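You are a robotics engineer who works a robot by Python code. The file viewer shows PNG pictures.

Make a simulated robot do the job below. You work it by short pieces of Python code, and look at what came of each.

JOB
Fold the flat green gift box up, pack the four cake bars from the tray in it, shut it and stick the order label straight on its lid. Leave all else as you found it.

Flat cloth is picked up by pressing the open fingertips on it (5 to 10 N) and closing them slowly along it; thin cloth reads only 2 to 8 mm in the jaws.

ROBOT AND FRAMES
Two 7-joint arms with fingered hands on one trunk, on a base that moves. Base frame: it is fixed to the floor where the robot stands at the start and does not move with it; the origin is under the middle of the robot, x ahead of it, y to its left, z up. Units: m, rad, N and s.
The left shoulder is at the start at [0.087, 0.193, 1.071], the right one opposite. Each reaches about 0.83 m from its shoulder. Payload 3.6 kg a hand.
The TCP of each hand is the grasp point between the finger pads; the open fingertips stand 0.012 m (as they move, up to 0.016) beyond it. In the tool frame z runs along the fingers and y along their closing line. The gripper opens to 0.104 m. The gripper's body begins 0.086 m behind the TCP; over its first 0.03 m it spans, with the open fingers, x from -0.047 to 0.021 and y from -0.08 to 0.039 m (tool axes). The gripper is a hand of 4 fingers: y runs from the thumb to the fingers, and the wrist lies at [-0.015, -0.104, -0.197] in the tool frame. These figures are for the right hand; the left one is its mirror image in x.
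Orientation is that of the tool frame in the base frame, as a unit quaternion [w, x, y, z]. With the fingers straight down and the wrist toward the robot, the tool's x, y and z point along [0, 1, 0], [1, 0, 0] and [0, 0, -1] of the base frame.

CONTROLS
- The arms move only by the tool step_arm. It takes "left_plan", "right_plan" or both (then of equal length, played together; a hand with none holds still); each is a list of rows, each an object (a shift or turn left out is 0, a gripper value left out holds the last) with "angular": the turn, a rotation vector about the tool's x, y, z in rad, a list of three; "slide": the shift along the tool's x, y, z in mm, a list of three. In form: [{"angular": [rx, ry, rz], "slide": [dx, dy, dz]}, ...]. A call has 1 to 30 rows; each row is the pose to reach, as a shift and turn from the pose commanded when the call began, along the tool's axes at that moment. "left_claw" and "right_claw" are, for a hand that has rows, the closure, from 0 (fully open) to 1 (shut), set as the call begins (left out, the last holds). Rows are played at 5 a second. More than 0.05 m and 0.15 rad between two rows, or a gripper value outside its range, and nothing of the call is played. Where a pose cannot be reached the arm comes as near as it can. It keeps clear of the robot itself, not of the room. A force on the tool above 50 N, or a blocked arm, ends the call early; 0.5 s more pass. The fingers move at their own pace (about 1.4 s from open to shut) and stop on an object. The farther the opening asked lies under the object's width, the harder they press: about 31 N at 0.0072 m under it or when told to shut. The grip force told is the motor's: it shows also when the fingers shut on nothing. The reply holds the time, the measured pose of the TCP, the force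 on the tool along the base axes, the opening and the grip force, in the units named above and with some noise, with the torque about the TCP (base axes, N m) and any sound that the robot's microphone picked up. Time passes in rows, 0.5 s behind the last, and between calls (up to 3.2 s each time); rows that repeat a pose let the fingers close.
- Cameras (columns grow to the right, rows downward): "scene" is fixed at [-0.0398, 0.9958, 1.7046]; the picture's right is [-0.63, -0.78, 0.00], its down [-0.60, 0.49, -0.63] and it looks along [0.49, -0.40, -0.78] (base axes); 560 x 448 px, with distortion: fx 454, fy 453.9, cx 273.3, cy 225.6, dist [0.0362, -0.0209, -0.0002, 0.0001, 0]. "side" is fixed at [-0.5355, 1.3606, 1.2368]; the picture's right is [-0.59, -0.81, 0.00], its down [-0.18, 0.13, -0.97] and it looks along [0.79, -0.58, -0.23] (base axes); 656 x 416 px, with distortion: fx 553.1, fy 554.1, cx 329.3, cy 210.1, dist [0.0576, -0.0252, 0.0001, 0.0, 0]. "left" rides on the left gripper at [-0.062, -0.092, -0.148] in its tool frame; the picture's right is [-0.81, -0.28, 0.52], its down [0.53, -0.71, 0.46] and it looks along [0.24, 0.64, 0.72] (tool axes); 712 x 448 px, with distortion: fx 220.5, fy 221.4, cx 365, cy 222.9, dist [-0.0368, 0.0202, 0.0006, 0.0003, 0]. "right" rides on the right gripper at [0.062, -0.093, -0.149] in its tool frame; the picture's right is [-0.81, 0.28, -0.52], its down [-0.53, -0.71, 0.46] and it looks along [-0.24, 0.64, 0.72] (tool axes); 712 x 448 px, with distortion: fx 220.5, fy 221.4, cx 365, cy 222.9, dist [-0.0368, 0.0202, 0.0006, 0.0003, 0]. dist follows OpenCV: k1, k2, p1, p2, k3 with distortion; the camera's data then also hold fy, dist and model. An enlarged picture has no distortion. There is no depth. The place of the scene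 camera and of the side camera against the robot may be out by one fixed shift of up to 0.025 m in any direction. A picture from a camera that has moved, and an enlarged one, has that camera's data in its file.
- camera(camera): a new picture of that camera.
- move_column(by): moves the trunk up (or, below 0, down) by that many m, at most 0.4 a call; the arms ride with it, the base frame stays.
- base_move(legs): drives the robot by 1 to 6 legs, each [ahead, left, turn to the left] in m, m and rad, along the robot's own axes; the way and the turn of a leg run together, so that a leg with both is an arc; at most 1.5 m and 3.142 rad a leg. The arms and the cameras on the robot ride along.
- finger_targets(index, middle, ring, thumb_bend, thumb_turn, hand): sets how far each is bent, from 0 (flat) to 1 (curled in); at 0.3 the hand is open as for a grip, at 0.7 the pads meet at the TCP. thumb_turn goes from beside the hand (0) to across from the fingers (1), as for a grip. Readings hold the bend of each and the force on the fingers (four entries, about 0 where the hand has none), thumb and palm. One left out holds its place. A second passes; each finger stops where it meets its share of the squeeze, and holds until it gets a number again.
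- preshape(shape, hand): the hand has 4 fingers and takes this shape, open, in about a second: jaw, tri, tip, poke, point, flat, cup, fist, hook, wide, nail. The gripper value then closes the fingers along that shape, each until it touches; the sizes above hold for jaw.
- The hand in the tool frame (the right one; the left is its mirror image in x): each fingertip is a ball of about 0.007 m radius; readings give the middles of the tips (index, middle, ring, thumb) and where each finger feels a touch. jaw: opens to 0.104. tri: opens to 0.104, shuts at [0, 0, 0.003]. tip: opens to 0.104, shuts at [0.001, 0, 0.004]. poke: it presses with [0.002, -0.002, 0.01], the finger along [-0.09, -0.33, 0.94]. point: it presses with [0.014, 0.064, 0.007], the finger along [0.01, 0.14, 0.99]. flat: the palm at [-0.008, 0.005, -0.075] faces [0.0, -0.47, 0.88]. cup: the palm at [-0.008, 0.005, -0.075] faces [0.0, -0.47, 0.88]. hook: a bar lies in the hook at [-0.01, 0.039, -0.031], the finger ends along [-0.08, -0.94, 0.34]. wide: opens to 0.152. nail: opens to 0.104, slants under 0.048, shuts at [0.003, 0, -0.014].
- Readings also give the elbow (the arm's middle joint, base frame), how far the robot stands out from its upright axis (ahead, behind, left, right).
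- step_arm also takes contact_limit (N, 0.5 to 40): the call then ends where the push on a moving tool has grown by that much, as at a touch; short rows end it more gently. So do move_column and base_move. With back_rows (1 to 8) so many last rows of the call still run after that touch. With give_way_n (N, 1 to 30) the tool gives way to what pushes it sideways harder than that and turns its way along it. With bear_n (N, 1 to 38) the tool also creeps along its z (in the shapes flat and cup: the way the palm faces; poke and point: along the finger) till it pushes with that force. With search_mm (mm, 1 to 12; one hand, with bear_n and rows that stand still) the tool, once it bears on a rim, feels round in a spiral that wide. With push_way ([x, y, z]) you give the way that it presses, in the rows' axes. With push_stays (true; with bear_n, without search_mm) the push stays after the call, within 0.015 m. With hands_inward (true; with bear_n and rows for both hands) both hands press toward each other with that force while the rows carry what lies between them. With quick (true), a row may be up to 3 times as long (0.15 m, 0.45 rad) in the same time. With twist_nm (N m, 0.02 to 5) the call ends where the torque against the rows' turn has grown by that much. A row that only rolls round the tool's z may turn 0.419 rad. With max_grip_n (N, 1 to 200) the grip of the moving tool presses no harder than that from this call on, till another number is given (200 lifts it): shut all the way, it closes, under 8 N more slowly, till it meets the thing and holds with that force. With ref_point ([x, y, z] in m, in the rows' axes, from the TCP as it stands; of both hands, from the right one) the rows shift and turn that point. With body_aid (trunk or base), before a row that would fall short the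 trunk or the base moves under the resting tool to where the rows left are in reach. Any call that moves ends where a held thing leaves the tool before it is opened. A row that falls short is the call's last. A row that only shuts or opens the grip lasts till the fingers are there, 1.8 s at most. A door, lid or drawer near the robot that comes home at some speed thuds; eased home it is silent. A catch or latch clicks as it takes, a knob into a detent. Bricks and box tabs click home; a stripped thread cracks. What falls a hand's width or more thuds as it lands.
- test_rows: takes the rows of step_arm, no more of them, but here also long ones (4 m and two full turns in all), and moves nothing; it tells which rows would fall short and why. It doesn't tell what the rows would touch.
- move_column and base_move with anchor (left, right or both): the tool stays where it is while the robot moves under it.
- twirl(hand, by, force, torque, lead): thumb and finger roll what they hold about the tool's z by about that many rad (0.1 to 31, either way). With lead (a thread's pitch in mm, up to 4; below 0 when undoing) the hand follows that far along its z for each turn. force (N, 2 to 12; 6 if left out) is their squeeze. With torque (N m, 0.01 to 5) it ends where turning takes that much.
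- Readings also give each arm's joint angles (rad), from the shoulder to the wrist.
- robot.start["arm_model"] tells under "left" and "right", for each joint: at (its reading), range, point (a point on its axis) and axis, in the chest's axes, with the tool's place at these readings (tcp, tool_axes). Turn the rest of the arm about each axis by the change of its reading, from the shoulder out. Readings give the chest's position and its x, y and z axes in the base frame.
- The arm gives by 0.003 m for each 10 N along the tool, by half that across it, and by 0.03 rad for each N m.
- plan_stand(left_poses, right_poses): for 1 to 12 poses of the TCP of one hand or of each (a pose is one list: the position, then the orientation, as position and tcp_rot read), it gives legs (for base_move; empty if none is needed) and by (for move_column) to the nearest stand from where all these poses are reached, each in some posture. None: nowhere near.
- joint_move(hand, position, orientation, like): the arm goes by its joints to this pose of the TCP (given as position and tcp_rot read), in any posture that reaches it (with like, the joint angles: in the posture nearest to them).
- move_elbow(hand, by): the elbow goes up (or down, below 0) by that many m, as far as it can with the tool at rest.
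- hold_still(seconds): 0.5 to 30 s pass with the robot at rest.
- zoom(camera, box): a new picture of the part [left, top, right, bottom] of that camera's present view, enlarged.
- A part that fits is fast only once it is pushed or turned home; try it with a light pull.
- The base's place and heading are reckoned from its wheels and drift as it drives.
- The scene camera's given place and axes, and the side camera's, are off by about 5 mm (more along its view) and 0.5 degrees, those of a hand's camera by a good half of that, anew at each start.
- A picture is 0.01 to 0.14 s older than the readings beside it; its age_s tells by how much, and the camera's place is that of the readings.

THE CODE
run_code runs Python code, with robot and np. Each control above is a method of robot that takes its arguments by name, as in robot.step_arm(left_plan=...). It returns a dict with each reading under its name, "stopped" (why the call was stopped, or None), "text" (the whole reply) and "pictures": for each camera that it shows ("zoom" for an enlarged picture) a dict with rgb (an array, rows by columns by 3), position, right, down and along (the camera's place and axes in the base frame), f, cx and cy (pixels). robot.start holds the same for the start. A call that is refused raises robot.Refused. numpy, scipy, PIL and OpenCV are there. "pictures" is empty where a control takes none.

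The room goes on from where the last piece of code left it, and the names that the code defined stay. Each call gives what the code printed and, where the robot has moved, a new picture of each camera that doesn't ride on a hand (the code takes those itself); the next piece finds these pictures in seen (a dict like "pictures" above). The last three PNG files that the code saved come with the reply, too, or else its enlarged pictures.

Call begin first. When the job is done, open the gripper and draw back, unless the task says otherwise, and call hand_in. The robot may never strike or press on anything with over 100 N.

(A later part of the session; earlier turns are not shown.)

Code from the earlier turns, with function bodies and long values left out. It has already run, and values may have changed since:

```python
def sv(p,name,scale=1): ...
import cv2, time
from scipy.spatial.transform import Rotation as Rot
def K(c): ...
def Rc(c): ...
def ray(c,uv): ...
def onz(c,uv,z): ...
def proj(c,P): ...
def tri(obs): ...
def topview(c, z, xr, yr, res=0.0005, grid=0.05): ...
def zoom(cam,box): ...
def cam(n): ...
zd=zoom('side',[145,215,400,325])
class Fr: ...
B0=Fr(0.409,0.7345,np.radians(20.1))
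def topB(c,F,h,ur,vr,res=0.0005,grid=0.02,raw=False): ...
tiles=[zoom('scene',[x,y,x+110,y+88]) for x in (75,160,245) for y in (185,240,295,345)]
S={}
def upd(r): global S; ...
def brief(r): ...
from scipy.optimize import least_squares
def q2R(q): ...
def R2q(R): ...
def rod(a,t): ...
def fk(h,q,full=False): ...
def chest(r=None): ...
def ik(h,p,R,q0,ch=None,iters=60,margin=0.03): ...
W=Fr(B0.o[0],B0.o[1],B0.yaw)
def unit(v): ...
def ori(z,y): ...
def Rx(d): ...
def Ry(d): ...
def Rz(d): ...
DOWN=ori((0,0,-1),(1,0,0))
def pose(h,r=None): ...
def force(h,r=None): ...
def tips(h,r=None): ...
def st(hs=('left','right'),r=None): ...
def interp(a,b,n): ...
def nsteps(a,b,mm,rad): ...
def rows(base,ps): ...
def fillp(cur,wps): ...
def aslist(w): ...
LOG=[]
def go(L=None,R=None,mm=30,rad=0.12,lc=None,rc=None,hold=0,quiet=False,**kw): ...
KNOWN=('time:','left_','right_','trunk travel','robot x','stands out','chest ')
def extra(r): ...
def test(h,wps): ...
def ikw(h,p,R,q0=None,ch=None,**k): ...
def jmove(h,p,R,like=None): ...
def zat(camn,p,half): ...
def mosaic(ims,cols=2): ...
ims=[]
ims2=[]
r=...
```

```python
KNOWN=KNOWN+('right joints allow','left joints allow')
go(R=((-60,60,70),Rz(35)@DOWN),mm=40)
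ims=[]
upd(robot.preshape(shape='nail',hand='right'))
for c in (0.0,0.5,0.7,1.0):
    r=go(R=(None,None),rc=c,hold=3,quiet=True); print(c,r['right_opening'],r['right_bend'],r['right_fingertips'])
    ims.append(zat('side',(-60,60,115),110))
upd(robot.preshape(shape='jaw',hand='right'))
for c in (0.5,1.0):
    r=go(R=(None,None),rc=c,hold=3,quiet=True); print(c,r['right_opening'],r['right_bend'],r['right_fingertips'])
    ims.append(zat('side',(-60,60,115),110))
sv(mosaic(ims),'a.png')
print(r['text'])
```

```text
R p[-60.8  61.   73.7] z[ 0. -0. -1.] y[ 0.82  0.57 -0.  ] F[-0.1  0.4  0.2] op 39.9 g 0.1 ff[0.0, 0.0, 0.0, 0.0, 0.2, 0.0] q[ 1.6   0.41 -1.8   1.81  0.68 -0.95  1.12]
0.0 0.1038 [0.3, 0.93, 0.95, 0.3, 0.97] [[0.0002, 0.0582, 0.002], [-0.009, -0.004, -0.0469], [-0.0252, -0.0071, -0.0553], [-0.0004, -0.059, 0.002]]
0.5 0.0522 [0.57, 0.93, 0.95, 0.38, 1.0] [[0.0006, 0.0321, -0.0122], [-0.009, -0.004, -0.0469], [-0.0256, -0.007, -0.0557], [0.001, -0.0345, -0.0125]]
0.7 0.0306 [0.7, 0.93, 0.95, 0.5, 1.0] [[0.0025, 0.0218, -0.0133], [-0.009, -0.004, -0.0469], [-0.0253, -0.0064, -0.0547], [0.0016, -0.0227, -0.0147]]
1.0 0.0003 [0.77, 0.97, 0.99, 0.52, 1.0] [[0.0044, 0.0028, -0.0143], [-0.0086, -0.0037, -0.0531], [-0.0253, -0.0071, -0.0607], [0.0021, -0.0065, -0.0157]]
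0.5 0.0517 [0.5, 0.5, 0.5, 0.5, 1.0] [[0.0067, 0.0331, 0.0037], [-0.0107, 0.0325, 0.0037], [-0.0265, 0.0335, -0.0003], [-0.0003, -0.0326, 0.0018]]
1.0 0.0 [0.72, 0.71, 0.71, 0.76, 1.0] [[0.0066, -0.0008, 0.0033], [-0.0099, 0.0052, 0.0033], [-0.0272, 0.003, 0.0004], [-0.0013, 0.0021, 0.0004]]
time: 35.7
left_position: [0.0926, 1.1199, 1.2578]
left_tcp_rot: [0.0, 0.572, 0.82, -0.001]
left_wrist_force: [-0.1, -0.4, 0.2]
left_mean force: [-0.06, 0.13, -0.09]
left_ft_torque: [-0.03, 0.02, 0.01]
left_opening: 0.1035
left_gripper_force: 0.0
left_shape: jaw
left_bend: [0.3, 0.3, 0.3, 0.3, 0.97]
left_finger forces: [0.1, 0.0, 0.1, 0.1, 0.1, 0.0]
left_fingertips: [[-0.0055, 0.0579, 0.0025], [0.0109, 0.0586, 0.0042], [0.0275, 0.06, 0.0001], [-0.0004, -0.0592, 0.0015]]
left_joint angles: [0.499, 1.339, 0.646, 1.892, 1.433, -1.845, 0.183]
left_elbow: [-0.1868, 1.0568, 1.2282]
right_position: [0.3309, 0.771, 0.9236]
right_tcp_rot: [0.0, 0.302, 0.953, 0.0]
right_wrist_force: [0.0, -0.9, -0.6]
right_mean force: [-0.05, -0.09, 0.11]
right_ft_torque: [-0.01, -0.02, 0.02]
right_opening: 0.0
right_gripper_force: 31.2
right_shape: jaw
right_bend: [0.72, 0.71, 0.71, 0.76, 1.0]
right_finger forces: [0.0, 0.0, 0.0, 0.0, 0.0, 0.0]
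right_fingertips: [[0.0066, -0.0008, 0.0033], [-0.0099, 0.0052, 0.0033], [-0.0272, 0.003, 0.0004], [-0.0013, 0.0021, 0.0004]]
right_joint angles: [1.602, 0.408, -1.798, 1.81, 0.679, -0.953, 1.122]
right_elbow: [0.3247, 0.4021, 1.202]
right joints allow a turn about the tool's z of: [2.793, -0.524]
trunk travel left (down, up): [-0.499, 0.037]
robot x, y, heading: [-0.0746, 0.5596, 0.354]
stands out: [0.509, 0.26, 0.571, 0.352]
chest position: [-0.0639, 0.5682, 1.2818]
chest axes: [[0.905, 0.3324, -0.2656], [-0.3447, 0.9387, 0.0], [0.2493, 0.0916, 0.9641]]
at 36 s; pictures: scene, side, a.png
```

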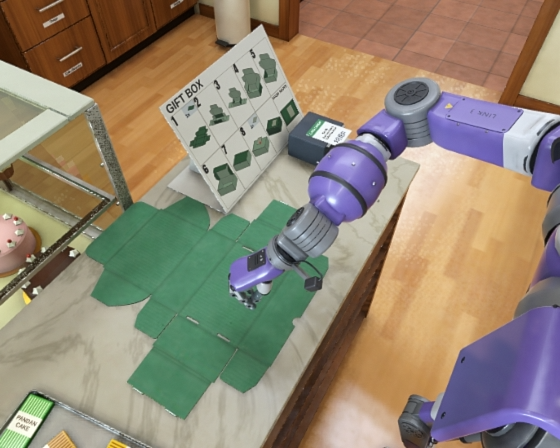

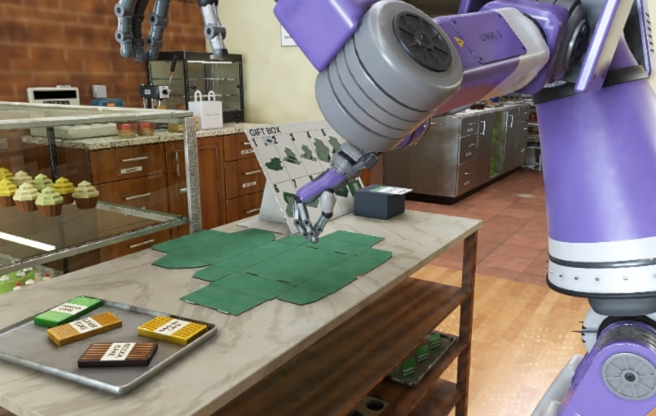

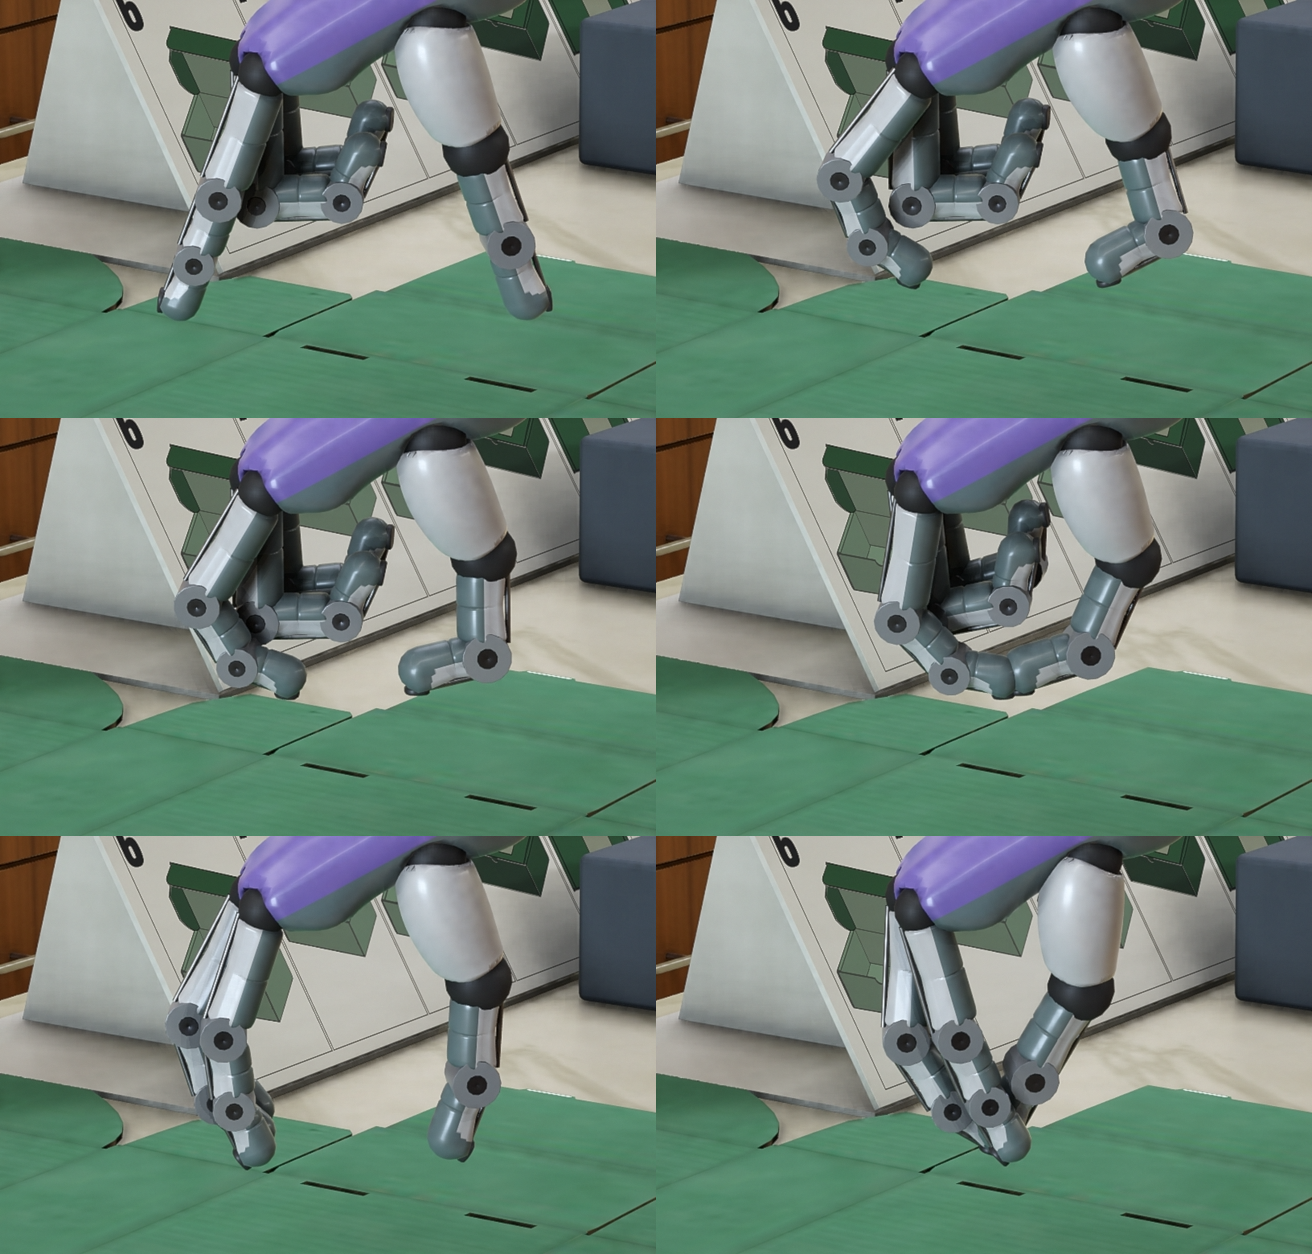

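```python
def shape(h,s): 
    r=upd(robot.preshape(shape=s,hand=h)); return r
def mforce(h,r=None):
    r=r or S; return np.array(r.get(h+'_mean force',r[h+'_wrist_force']))@W.R
def still(t=0.6):
    r=upd(robot.hold_still(seconds=t)); return r
def G(h,w,**k):
    if 'c' in k: k['lc' if h=='left' else 'rc']=k.pop('c')
    return go(**{('L' if h=='left' else 'R'):w},**k)
def rel(h,d,R=None,**k):
    p,R0=pose(h); return G(h,(p+np.array(d,float),R),**k)
shape('right','poke')
for uv in ((-180,-40),(0,-40),(0,60),(120,-30)):
    go(R=[((None),DOWN),((uv[0],uv[1],35),DOWN)],quiet=True)
    r=go(R=((uv[0],uv[1],-6),DOWN),mm=2,contact_limit=2)
    still(); print('tip',tips('right')[0].round(1),'F',mforce('right').round(2))
    rel('right',(0,0,25),quiet=True)
print(LOG[-2])
```

```text
>> right_touch: [[0.0056, 0.0037, 0.0113], -, -, -] | stopped in row 18 (right hand): the force on the tool changed by as much as was asked; the commanded pose now lies on the row's line, as far along as the tool got
R p[-181.9  -39.9    0.2] z[ 0.  0. -1.] y[1. 0. 0.] F[-0.3  0.4  1.1] op 0.0 g 0.1 ff[1.0, 0.0, 0.1, 0.0, 0.0, 0.1] q[ 1.32  0.56 -1.94  2.19  0.19 -1.53  1.88]
  STOP: stopped in row 18 (right hand): the force on the tool changed by as much as was asked; the commanded pose now lies on the row's line, as far along as the tool got
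tip [-180.7  -38.5   -1.7] F [-0.33 -0.06  1.18]
  >> right_touch: [[0.0053, 0.0042, 0.011], -, -, -] | stopped in row 18 (right hand): the force on the tool changed by as much as was asked; the commanded pose now lies on the row's line, as far along as the tool got
R p[  0.3 -40.2   3.8] z[-0.  0. -1.] y[ 1. -0. -0.] F[0.7 0.6 0.3] op 0.0 g 0.1 ff[0.5, 0.1, 0.1, 0.0, 0.1, 0.1] q[ 1.45  0.46 -1.78  1.61  0.49 -1.1   1.54]
  STOP: stopped in row 18 (right hand): the force on the tool changed by as much as was asked; the commanded pose now lies on the row's line, as far along as the tool got
tip [  0.2 -37.5   1.3] F [ 0.23 -0.24  0.83]
  >> right_touch: [[0.0049, 0.0034, 0.0107], -, -, -] | stopped in row 19 (right hand): the force on the tool changed by as much as was asked; the commanded pose now lies on the row's line, as far along as the tool got
R p[ 0.1 62.   3.6] z[ 0.  0. -1.] y[1.   0.01 0.  ] F[-0.3  0.5  1.2] op 0.0 g 0.1 ff[1.3, 0.0, 0.1, 0.0, 0.1, 0.0] q[ 1.43  0.17 -1.75  1.4   0.52 -1.18  1.55]
  STOP: stopped in row 19 (right hand): the force on the tool changed by as much as was asked; the commanded pose now lies on the row's line, as far along as the tool got
tip [ 1.5 64.3  0.9] F [-0.57  0.37  1.89]
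  >> right_touch: [[0.0046, 0.0046, 0.0108], -, -, -] | stopped in row 17 (right hand): the force on the tool changed by as much as was asked; the commanded pose now lies on the row's line, as far along as the tool got
R p[119.4 -27.    4.4] z[ 0.  0. -1.] y[1. 0. 0.] F[-0.3  0.  -0.5] op 0.0 g 0.0 ff[0.4, 0.1, 0.1, 0.1, 0.1, 0.0] q[ 1.46  0.18 -1.68  0.92  0.74 -0.83  1.14]
  STOP: stopped in row 17 (right hand): the force on the tool changed by as much as was asked; the commanded pose now lies on the row's line, as far along as the tool got
tip [118.  -24.5   1.7] F [ 0.09 -0.04  0.28]
time: 65.5
left_position: [0.0926, 1.1198, 1.2576]
left_tcp_rot: [0.0, 0.572, 0.82, -0.001]
left_wrist_force: [-0.2, -0.4, -0.8]
left_ft_torque: [0.02, 0.01, 0.01]
left_opening: 0.1035
left_gripper_force: 0.0
left_shape: jaw
left_bend: [0.3, 0.3, 0.3, 0.3, 0.97]
left_finger forces: [0.0, 0.1, 0.0, 0.0, 0.0, 0.0]
left_fingertips: [[-0.0055, 0.0579, 0.0025], [0.0109, 0.0586, 0.0042], [0.0275, 0.06, 0.0001], [-0.0004, -0.0592, 0.0015]]
left_joint angles: [0.497, 1.337, 0.646, 1.892, 1.433, -1.845, 0.183]
left_elbow: [-0.1823, 1.0564, 1.2274]
right_position: [0.5304, 0.7502, 0.8544]
right_tcp_rot: [0.001, 0.573, 0.82, 0.002]
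right_wrist_force: [-0.3, -0.1, -0.5]
right_ft_torque: [0.03, -0.01, 0.0]
right_opening: 0.0
right_gripper_force: 0.0
right_shape: poke
right_bend: [0.71, 0.93, 0.95, 1.0, 1.0]
right_finger forces: [0.4, 0.1, 0.1, 0.1, 0.1, 0.0]
right_fingertips: [[0.0024, 0.0003, 0.0028], [-0.0087, -0.0039, -0.0471], [-0.0247, -0.0072, -0.0547], [0.0055, -0.003, -0.0404]]
right_touch: [[0.0046, 0.0046, 0.0108], -, -, -]
right_joint angles: [1.459, 0.18, -1.679, 0.92, 0.74, -0.829, 1.141]
right_elbow: [0.2987, 0.4677, 1.1588]
right joints allow a turn about the tool's z of: [0.698, -0.524]
trunk travel left (down, up): [-0.5, 0.037]
robot x, y, heading: [-0.0746, 0.5596, 0.354]
stands out: [0.676, 0.26, 0.571, 0.29]
chest position: [-0.0649, 0.5675, 1.2828]
chest axes: [[0.9052, 0.3324, -0.2647], [-0.3447, 0.9387, 0.0], [0.2485, 0.0913, 0.9643]]
stopped in row 17 (right hand): the force on the tool changed by as much as was asked; the commanded pose now lies on the row's line, as far along as the tool got
at 67 s; pictures: scene, side
```

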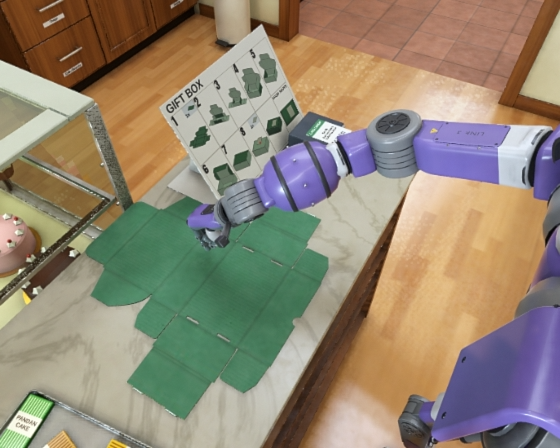

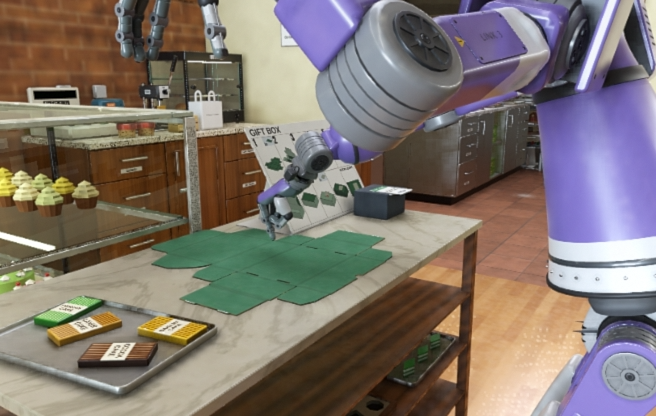

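```python
W=Fr(B0.o[0],B0.o[1],B0.yaw,0.8397)
ps=[];qs=[]
for i in range(6):
    still(0.5); p,R=pose('right'); ps.append(p); qs.append(Rot.from_matrix(R@DOWN.T).as_rotvec())
print(np.array(ps).round(2)); print(np.array(qs).round(4))
CMD={}
def sync(h=None,n=2):
    hs=[h] if h else ['left','right']; acc={k:[] for k in hs}
    for i in range(n):
        still(0.5)
        for k in hs: acc[k].append(pose(k))
    for k in hs: CMD[k]=(np.mean([a[0] for a in acc[k]],0),Rot.from_matrix(np.array([a[1] for a in acc[k]])).mean().as_matrix())
def cur(h): return CMD[h] if h in CMD else pose(h)
def go(L=None,R=None,mm=30,rad=0.12,lc=None,rc=None,hold=0,quiet=False,**kw):
    W_={h:fillp(cur(h),aslist(w)) for h,w in (('left',L),('right',R)) if w is not None}
    nw=max(len(w) for w in W_.values())
    for h in W_: W_[h]=[cur(h)]+W_[h]+[W_[h][-1]]*(nw-len(W_[h]))
    P={h:[] for h in W_}
    for i in range(nw):
        n=max(nsteps(W_[h][i],W_[h][i+1],mm,rad) for h in W_)
        for h in W_: P[h]+=interp(W_[h][i],W_[h][i+1],n)
    for h in P: P[h]+=[P[h][-1]]*hold
    N=len(next(iter(P.values()))); k=0
    while k<N:
        a=dict(kw)
        for h in P: a[h+'_plan']=rows(cur(h),P[h][k:k+30])
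        if lc is not None and 'left' in P: a['left_claw']=float(lc)
        if rc is not None and 'right' in P: a['right_claw']=float(rc)
        r=upd(robot.step_arm(**a)); LOG.append(r['text'])
        ex=extra(r)
        if ex: print('  >>',ex)
        k+=30
        for h in P:
            CMD[h]=P[h][min(k,N)-1]
            if r['stopped'] or 'bear_n' in kw or 'give_way_n' in kw: CMD[h]=pose(h)
        if r['stopped']: break
    for h in P:
        d=np.linalg.norm(CMD[h][0]-pose(h)[0]); da=np.linalg.norm(Rot.from_matrix(CMD[h][1]@pose(h)[1].T).as_rotvec())
        if d>6 or da>0.05: print(f'  !! {h} off by {d:.1f} mm {da:.3f} rad')
    if not quiet: st(list(P))
    return r
def st(hs=('left','right'),r=None):
    r=r or S
    if isinstance(hs,str): hs=[hs]
    for h in hs:
        p,R=pose(h,r)
        print(f"{h[0].upper()} p{p.round(1)} z{R[:,2].round(2)} y{R[:,1].round(2)} F{mforce(h,r).round(1)} op {r[h+'_opening']*1000:.1f} g {r[h+'_gripper_force']} ff{r[h+'_finger forces']} q{np.round(r[h+'_joint angles'],2)}")
def rel(h,d,R=None,**k):
    p,R0=cur(h); return G(h,(p+np.array(d,float),R),**k)
def jmove(h,p,R,like=None):
    a=dict(hand=h,position=[float(x) for x in W.w(np.array(p)/1000)],orientation=R2q(W.R@R))
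    if like is not None: a['like']=[float(x) for x in like]
    r=upd(robot.joint_move(**a)); print(extra(r)); sync(h); st(h); return r
sync()
shape('right','fist')
HP=[]
def handpic(h):
    still(0.5); r=robot.camera(camera=h); c=r['pictures'][h]; c['hand']=h; c['tcp']=(np.array(S[h+'_position']),q2R(S[h+'_tcp_rot'])); return c
for p,R in (((-20,-80,110),Rz(20)@DOWN),((-30,60,120),Rz(45)@DOWN),((-120,-120,130),Rz(60)@Ry(15)@DOWN)):
    go(R=(p,R)); HP.append(handpic('right'))
sv(mosaic(HP),'a.png')
```

```text
[[119.5  -29.04  39.6 ]
 [119.02 -28.01  39.3 ]
 [118.93 -27.98  39.2 ]
 [118.93 -27.98  39.2 ]
 [118.9  -28.07  39.2 ]
 [118.9  -28.07  39.2 ]]
[[ 0.0007 -0.0044  0.0002]
 [ 0.0007 -0.0044  0.0002]
 [ 0.0011 -0.0016  0.0002]
 [ 0.0011 -0.0016  0.0002]
 [ 0.0011 -0.0016  0.0002]
 [ 0.0011 -0.0016  0.0002]]
R p[-21.1 -79.1 112.4] z[ 0.01 -0.01 -1.  ] y[0.94 0.34 0.  ] F[-0.3 -0.4  1.2] op 0.0 g 0.0 ff[0.1, 0.1, 0.0, 0.0, 0.1, 0.0] q[ 1.62  0.75 -1.71  1.92  0.73 -0.98  1.09]
R p[-29.1  62.  120.9] z[ 0. -0. -1.] y[ 0.71  0.71 -0.  ] F[-1.1  0.6 -0.7] op 0.0 g 0.0 ff[0.1, 0.1, 0.0, 0.1, 0.0, 0.0] q[ 1.67  0.42 -1.74  1.71  0.95 -0.84  0.74]
R p[-118.3 -116.3  129.6] z[-0.13 -0.23 -0.96] y[ 0.49  0.83 -0.26] F[-0.1 -0.2  0.3] op 0.0 g 0.0 ff[0.0, 0.0, 0.1, 0.0, 0.0, 0.0] q[ 1.83  0.89 -1.86  2.05  1.35 -0.93  0.17]
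at 79 s; pictures: scene, side, a.png
```

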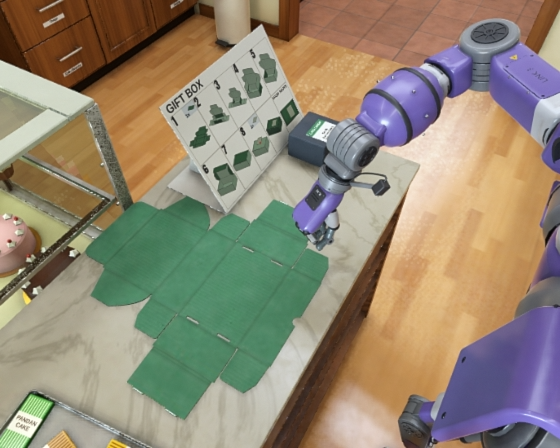

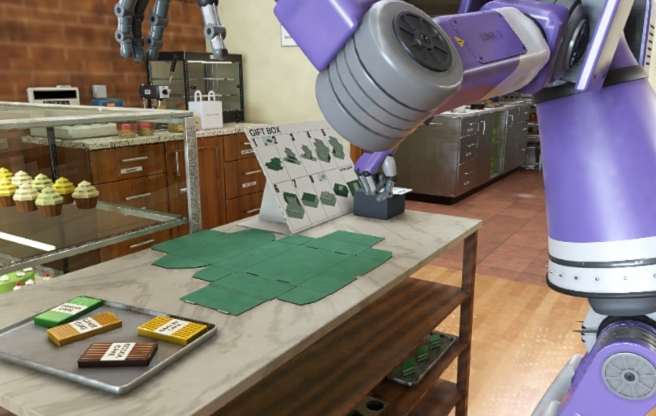

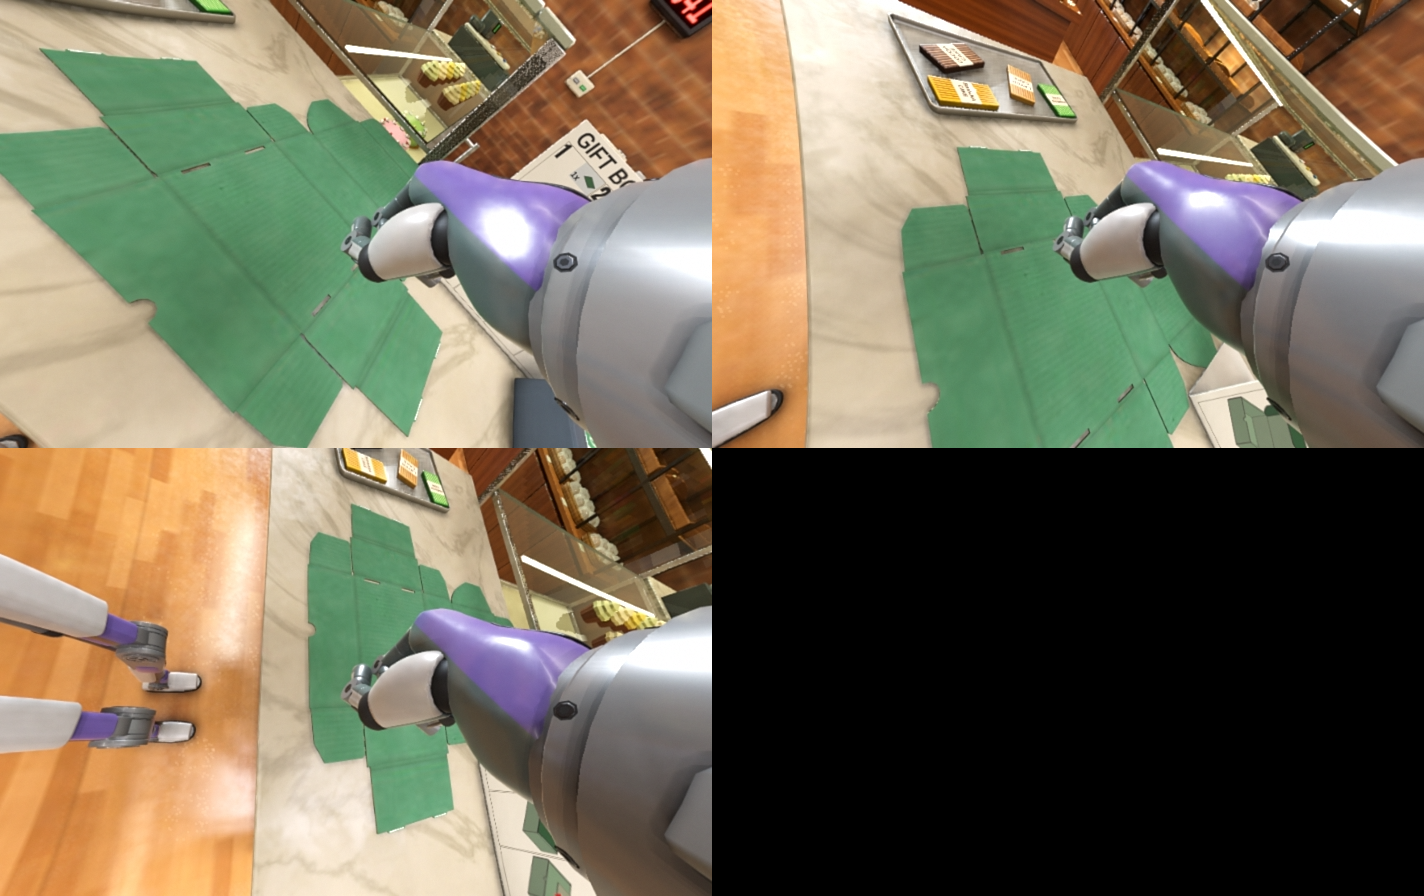

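```python
go(R=((-60,-60,130),Rz(-5)@Rx(-15)@DOWN)); HP.append(handpic('right'))
go(R=((-130,-300,200),DOWN),mm=40)
shape('left','fist')
go(L=((-100,250,220),DOWN),mm=40)
for p,R in (((-20,80,110),Rz(-20)@DOWN),((-30,-40,120),Rz(-45)@DOWN),((-120,120,130),Rz(-60)@Ry(15)@DOWN),((-60,60,130),Rz(5)@Rx(15)@DOWN)):
    go(L=(p,R)); HP.append(handpic('left'))
sv(mosaic(HP[4:]),'a.png')
```

```text
R p[-61.6 -58.  131.7] z[-0.02 -0.26 -0.96] y[ 1.   -0.09  0.  ] F[0.  0.1 0.2] op 0.0 g 0.0 ff[0.1, 0.0, 0.0, 0.1, 0.0, 0.0] q[ 1.7   0.44 -1.79  1.97  0.72 -1.67  1.61]
  !! right off by 7.5 mm 0.003 rad
R p[-133.6 -293.5  200.5] z[ 0. -0. -1.] y[ 1. -0.  0.] F[-0.2 -0.6  0.6] op 0.0 g 0.2 ff[0.0, 0.0, 0.0, 0.0, 0.1, 0.1] q[ 1.83  1.57 -1.71  2.39  0.92 -1.06  0.99]
L p[-96.  249.  216.9] z[-0. -0. -1.] y[ 1.  0. -0.] F[-0.8  0.1  0.2] op 0.1 g 0.1 ff[0.0, 0.0, 0.0, 0.0, 0.0, 0.0] q[ 0.74  1.02 -0.37  2.34  0.81 -1.6   0.81]
L p[-18.8  78.5 109. ] z[-0.  0. -1.] y[ 0.94 -0.34 -0.  ] F[-0.5 -0.1  0.5] op 0.1 g 0.0 ff[0.0, 0.0, 0.0, 0.0, 0.0, 0.0] q[ 0.91  0.51 -0.79  1.89  0.52 -1.38  0.54]
L p[-29.2 -42.9 118.5] z[ 0.  0. -1.] y[ 0.7  -0.71 -0.  ] F[0.1 0.6 0.1] op 0.1 g 0.0 ff[0.0, 0.0, 0.0, 0.1, 0.1, 0.0] q[ 1.04  0.29 -0.92  1.71  0.67 -1.3   0.23]
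L p[-121.2  120.4  130.1] z[-0.13  0.22 -0.97] y[ 0.48 -0.84 -0.26] F[-0.1 -0.1 -0.2] op 0.1 g 0.1 ff[0.1, 0.0, 0.0, 0.0, 0.1, 0.0] q[ 1.    0.73 -0.84  2.05  1.09 -1.51 -0.04]
L p[-61.   58.5 129.1] z[-0.03  0.26 -0.97] y[ 1.    0.09 -0.  ] F[ 0.2 -1.4  0.1] op 0.1 g 0.1 ff[0.0, 0.0, 0.0, 0.1, 0.0, 0.0] q[ 1.02  0.3  -1.04  1.94  0.12 -1.96  0.97]
at 97 s; pictures: scene, side, a.png
```

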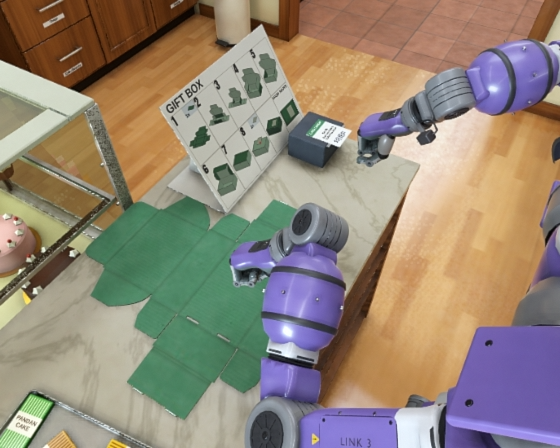

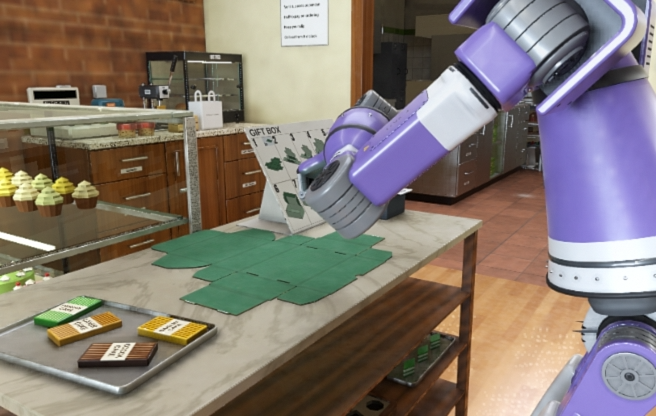

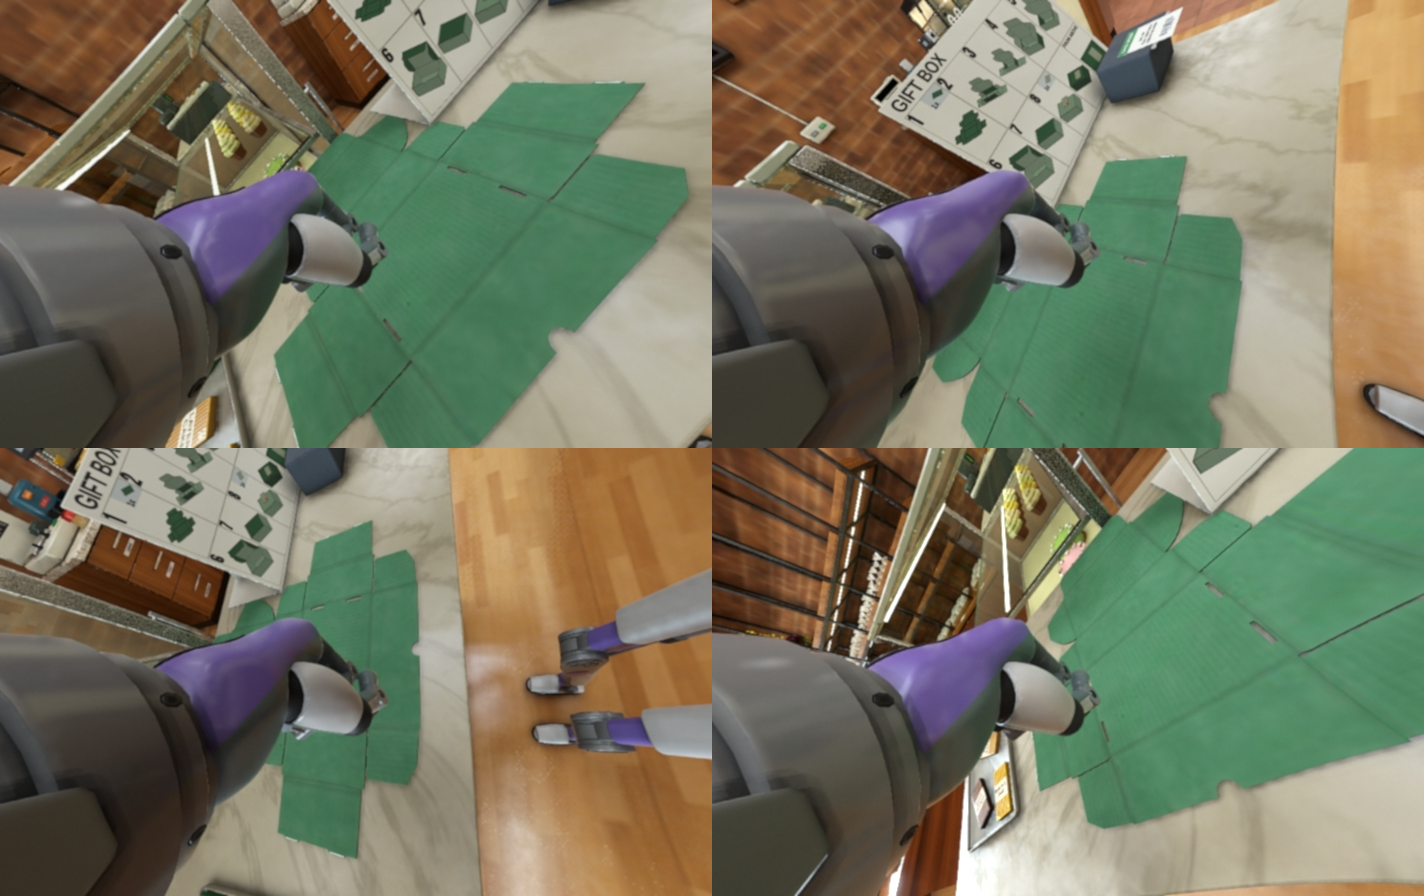

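```python
feat=np.array([(66,271),(-69,271),(-75,190),(73,190),(-133,178),(-150,109),(-146,0),(-150,-109),(-132,-178),(-74,-189),(-67,-270),(67,-270),(74,-188),(132,-176),(132,178),(260,170),(211,170),(151,105),(151,-102),(290,103),(290,-98),(38,106),(-39,105),(38,-105),(-39,-106),(-75,111),(-74,-111),(75,111),(75,-111),(352,92),(352,-88)],float)
def green(im):
    f=im.astype(np.float32); return (f[...,1]-f[...,0])/(f.sum(2)+30)
def patch(c,F,h,uv,half,res=0.5):
    return green(topB(c,F,h,((uv[0]-half)/1000,(uv[0]+half)/1000-1e-9),((uv[1]-half)/1000,(uv[1]+half)/1000-1e-9),res/1000,raw=True))
def match(c,F,h,uv,half=16,srch=24):
    T=cv2.GaussianBlur(patch(tiles,B0,0.003,uv,half),(0,0),1.5); I=cv2.GaussianBlur(patch(c,F,h,uv,half+srch),(0,0),1.0)
    m=cv2.matchTemplate(I,T,cv2.TM_CCOEFF_NORMED); _,mx,_,loc=cv2.minMaxLoc(m)
    return mx,np.array([uv[0]+srch-loc[1]*0.5,uv[1]+srch-loc[0]*0.5])
obs=[]
for c in HP:
    ds=[]
    for i,f in enumerate(feat):
        mx,uv=match(c,W,0.003,f)
        if mx>0.8: ds.append((i,uv))
    med=np.median([uv-feat[i] for i,uv in ds],0); n=0
    for i,uv in ds:
        if np.linalg.norm(uv-feat[i]-med)<6:
            px=proj(c,W.w([uv[0]/1000,uv[1]/1000,0.003]))[0]
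            if 8<px[0]<704 and 8<px[1]<440: obs.append((c['hand'],c,i,px,1.0)); n+=1
    print(c['hand'],n,med)
sc0=robot.start['pictures']['scene']; sd0=robot.start['pictures']['side']
for i,f in enumerate(feat): obs.append(('scene',sc0,i,proj(sc0,B0.w([f[0]/1000,f[1]/1000,0.003]))[0],0.15))
n=0
for i,f in enumerate(feat):
    mx,uv=match(zd,B0,0.003,f,srch=34)
    if mx>0.7: obs.append(('side',sd0,i,proj(sd0,B0.w([uv[0]/1000,uv[1]/1000,0.003]))[0],0.5)); n+=1
print('side',n)
def corr(c,x):
    R=Rc(c); c2=dict(c); c2['position']=np.array(c['position'])+R.T@x[:3]; R2=Rot.from_rotvec(x[3:6]).as_matrix().T@R
    c2['right'],c2['down'],c2['along']=R2; return c2
names=['left','right','scene','side']
def resid(x):
    X={n:x[6*k:6*k+6] for k,n in enumerate(names)}; sh=x[24:27]; Fp=x[27:].reshape(-1,2); out=[]; cache={}
    for n,c,i,px,s in obs:
        if id(c) not in cache:
            c2=corr(c,X[n])
            if n in('scene','side'): c2['position']=c2['position']+sh
            cache[id(c)]=c2
        out+=list((proj(cache[id(c)],W.w([Fp[i,0],Fp[i,1],0.003]))[0]-px)/s)
    for n in names:
        sp,sr=(0.003,0.005) if n in('left','right') else (0.006,0.009)
        out+=list(X[n][:3]/sp)+list(X[n][3:]/sr)
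    return np.array(out+list(sh/0.015))
x0=np.r_[np.zeros(27),feat.ravel()/1000]
sol=least_squares(resid,x0,loss='soft_l1',x_scale=0.001)
XC={n:sol.x[6*k:6*k+6] for k,n in enumerate(names)}; SH=sol.x[24:27]; FP=sol.x[27:].reshape(-1,2)*1000
print({n:XC[n].round(4) for n in names},SH)
rr=resid(sol.x)[:2*len(obs)].reshape(-1,2)
for n in names: print(n,np.median([np.linalg.norm(rr[k])*o[4] for k,o in enumerate(obs) if o[0]==n]))
print(np.c_[feat,FP.round(1)])
```

```text
right 17 [12.5  18.25]
right 10 [ 9.5 15. ]
right 18 [11.25 16.  ]
right 18 [14.5 17. ]
left 17 [10.5  18.75]
left 15 [15.   18.75]
left 18 [16.   18.75]
left 19 [11.   15.75]
side 24
{'left': array([-0.0001, -0.0054,  0.0005,  0.0011,  0.0007, -0.0004]), 'right': array([0.0005, 0.0028, 0.005 , 0.0068, 0.005 , 0.0011]), 'scene': array([-0.0007,  0.0025, -0.0035,  0.0047, -0.0108, -0.0069]), 'side': array([-0.0004,  0.0012,  0.0038, -0.0029,  0.0018,  0.0012])} [ 0.00047333  0.01169919 -0.00668201]
left 0.6031509404839279
right 0.5420216862268796
scene 0.034170932173282015
side 0.23749332097167397
[[  66.   271.    79.   287.8]
 [ -69.   271.   -57.3  286.2]
 [ -75.   190.   -62.3  204.5]
 [  73.   190.    87.2  206.2]
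 [-133.   178.  -120.8  191.8]
 [-150.   109.  -136.9  121.9]
 [-146.     0.  -131.8   12.4]
 [-150.  -109.  -134.3  -97.8]
 [-132.  -178.  -115.3 -167.2]
 [ -74.  -189.   -56.4 -177.9]
 [ -67.  -270.   -48.2 -259.6]
 [  67.  -270.    87.2 -258.6]
 [  74.  -188.    93.2 -175.8]
 [ 132.  -176.   151.9 -163.2]
 [ 132.   178.   147.1  194.7]
 [ 260.   170.   276.9  188. ]
 [ 211.   170.   227.3  187.4]
 [ 151.   105.   167.3  121.3]
 [ 151.  -102.   170.1  -88.3]
 [ 290.   103.   308.4  120.5]
 [ 290.   -98.   311.1  -82.7]
 [  38.   106.    52.9  121.1]
 [ -39.   105.   -25.   119.4]
 [  38.  -105.    55.7  -92.2]
 [ -39.  -106.   -22.2  -94. ]
 [ -75.   111.   -61.4  125. ]
 [ -74.  -111.   -57.5  -99.3]
 [  75.   111.    90.3  126.4]
 [  75.  -111.    93.2  -97.8]
 [ 352.    92.   371.3  110.1]
 [ 352.   -88.   373.9  -72.2]]
at 97 s; pictures: none, as the robot has not moved
```

```python
def rigid2(A,Bp):
    a=A.mean(0);b=Bp.mean(0);H=(A-a).T@(Bp-b); th=np.arctan2(H[0,1]-H[1,0],H[0,0]+H[1,1]); R=np.array([[np.cos(th),-np.sin(th)],[np.sin(th),np.cos(th)]]); return th,b-R@a
th,t=rigid2(feat,FP); print(np.degrees(th),t)
o=W.w([t[0]/1000,t[1]/1000,0]); W=Fr(o[0],o[1],W.yaw+th,0.8397)
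def fixcam(c,n):
    if c.get('fixed'): return c
    c2=corr(c,XC[n])
    if n in('scene','side'): c2['position']=c2['position']+SH
    c2['fixed']=True; c2['name']=n; return c2
def zoom(camn,box): return fixcam(robot.zoom(camera=camn,box=[float(b) for b in box])['pictures']['zoom'],camn)
def cam(n): return fixcam(robot.camera(camera=n)['pictures'][n],n)
def zat(camn,p,half):
    c=fixcam(robot.start['pictures'][camn],camn) if camn in('scene','side') else cam(camn)
    P=W.w(np.array(p)/1000); uv=proj(c,P)[0]; d=(P-c['position'])@c['along']; hw=half/1000/d*c['f']
    H,Wd=c['rgb'].shape[:2]; hh=hw*H/Wd
    hw=min(hw,Wd/2-1); hh=min(hh,H/2-1)
    x=np.clip(uv[0],hw,Wd-hw); y=np.clip(uv[1],hh,H-hh)
    return zoom(camn,[x-hw,y-hh,x+hw,y+hh])
tilesF=[fixcam(t_,'scene') for t_ in tiles]
sv(topB(tilesF,W,0.003,(-0.22,0.38),(-0.31,0.31),0.0005),'a.png')
sv(topB([fixcam(sd0,'side'),fixcam(sc0,'scene')],W,0.0,(-0.26,0.42),(-0.66,0.72),0.001,grid=0.05),'b.png')
CMD={}; sync(); st()
print('base',W.l([*S['robot x, y, heading'][:2],0.84]),S['robot x, y, heading'][2]-W.yaw, 'cams',W.l(fixcam(sc0,'scene')['position']),W.l(fixcam(sd0,'side')['position']))
```

```text
0.648047774444878 [16.60423487 13.59100337]
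L p[-77.2  46.4 129. ] z[-0.02  0.26 -0.97] y[ 1.    0.08 -0.  ] F[0.  0.1 0.6] op 0.1 g 0.1 ff[0.1, 0.0, 0.1, 0.0, 0.1, 0.0] q[ 1.02  0.3  -1.04  1.94  0.12 -1.96  0.97]
R p[-153.2 -305.1  200.4] z[-0.   -0.01 -1.  ] y[ 1.   -0.02 -0.  ] F[-0.1  0.2 -0. ] op 0.0 g 0.1 ff[0.0, 0.0, 0.0, 0.1, 0.0, 0.0] q[ 1.83  1.57 -1.72  2.39  0.92 -1.06  1.  ]
base [-0.53095405 -0.00563986  0.0003    ] -0.00812174702514501 cams [-0.34077506  0.40464415  0.85937661] [-0.67145865  0.91481135  0.38838111]
at 98 s; pictures: scene, side, a.png, b.png
```

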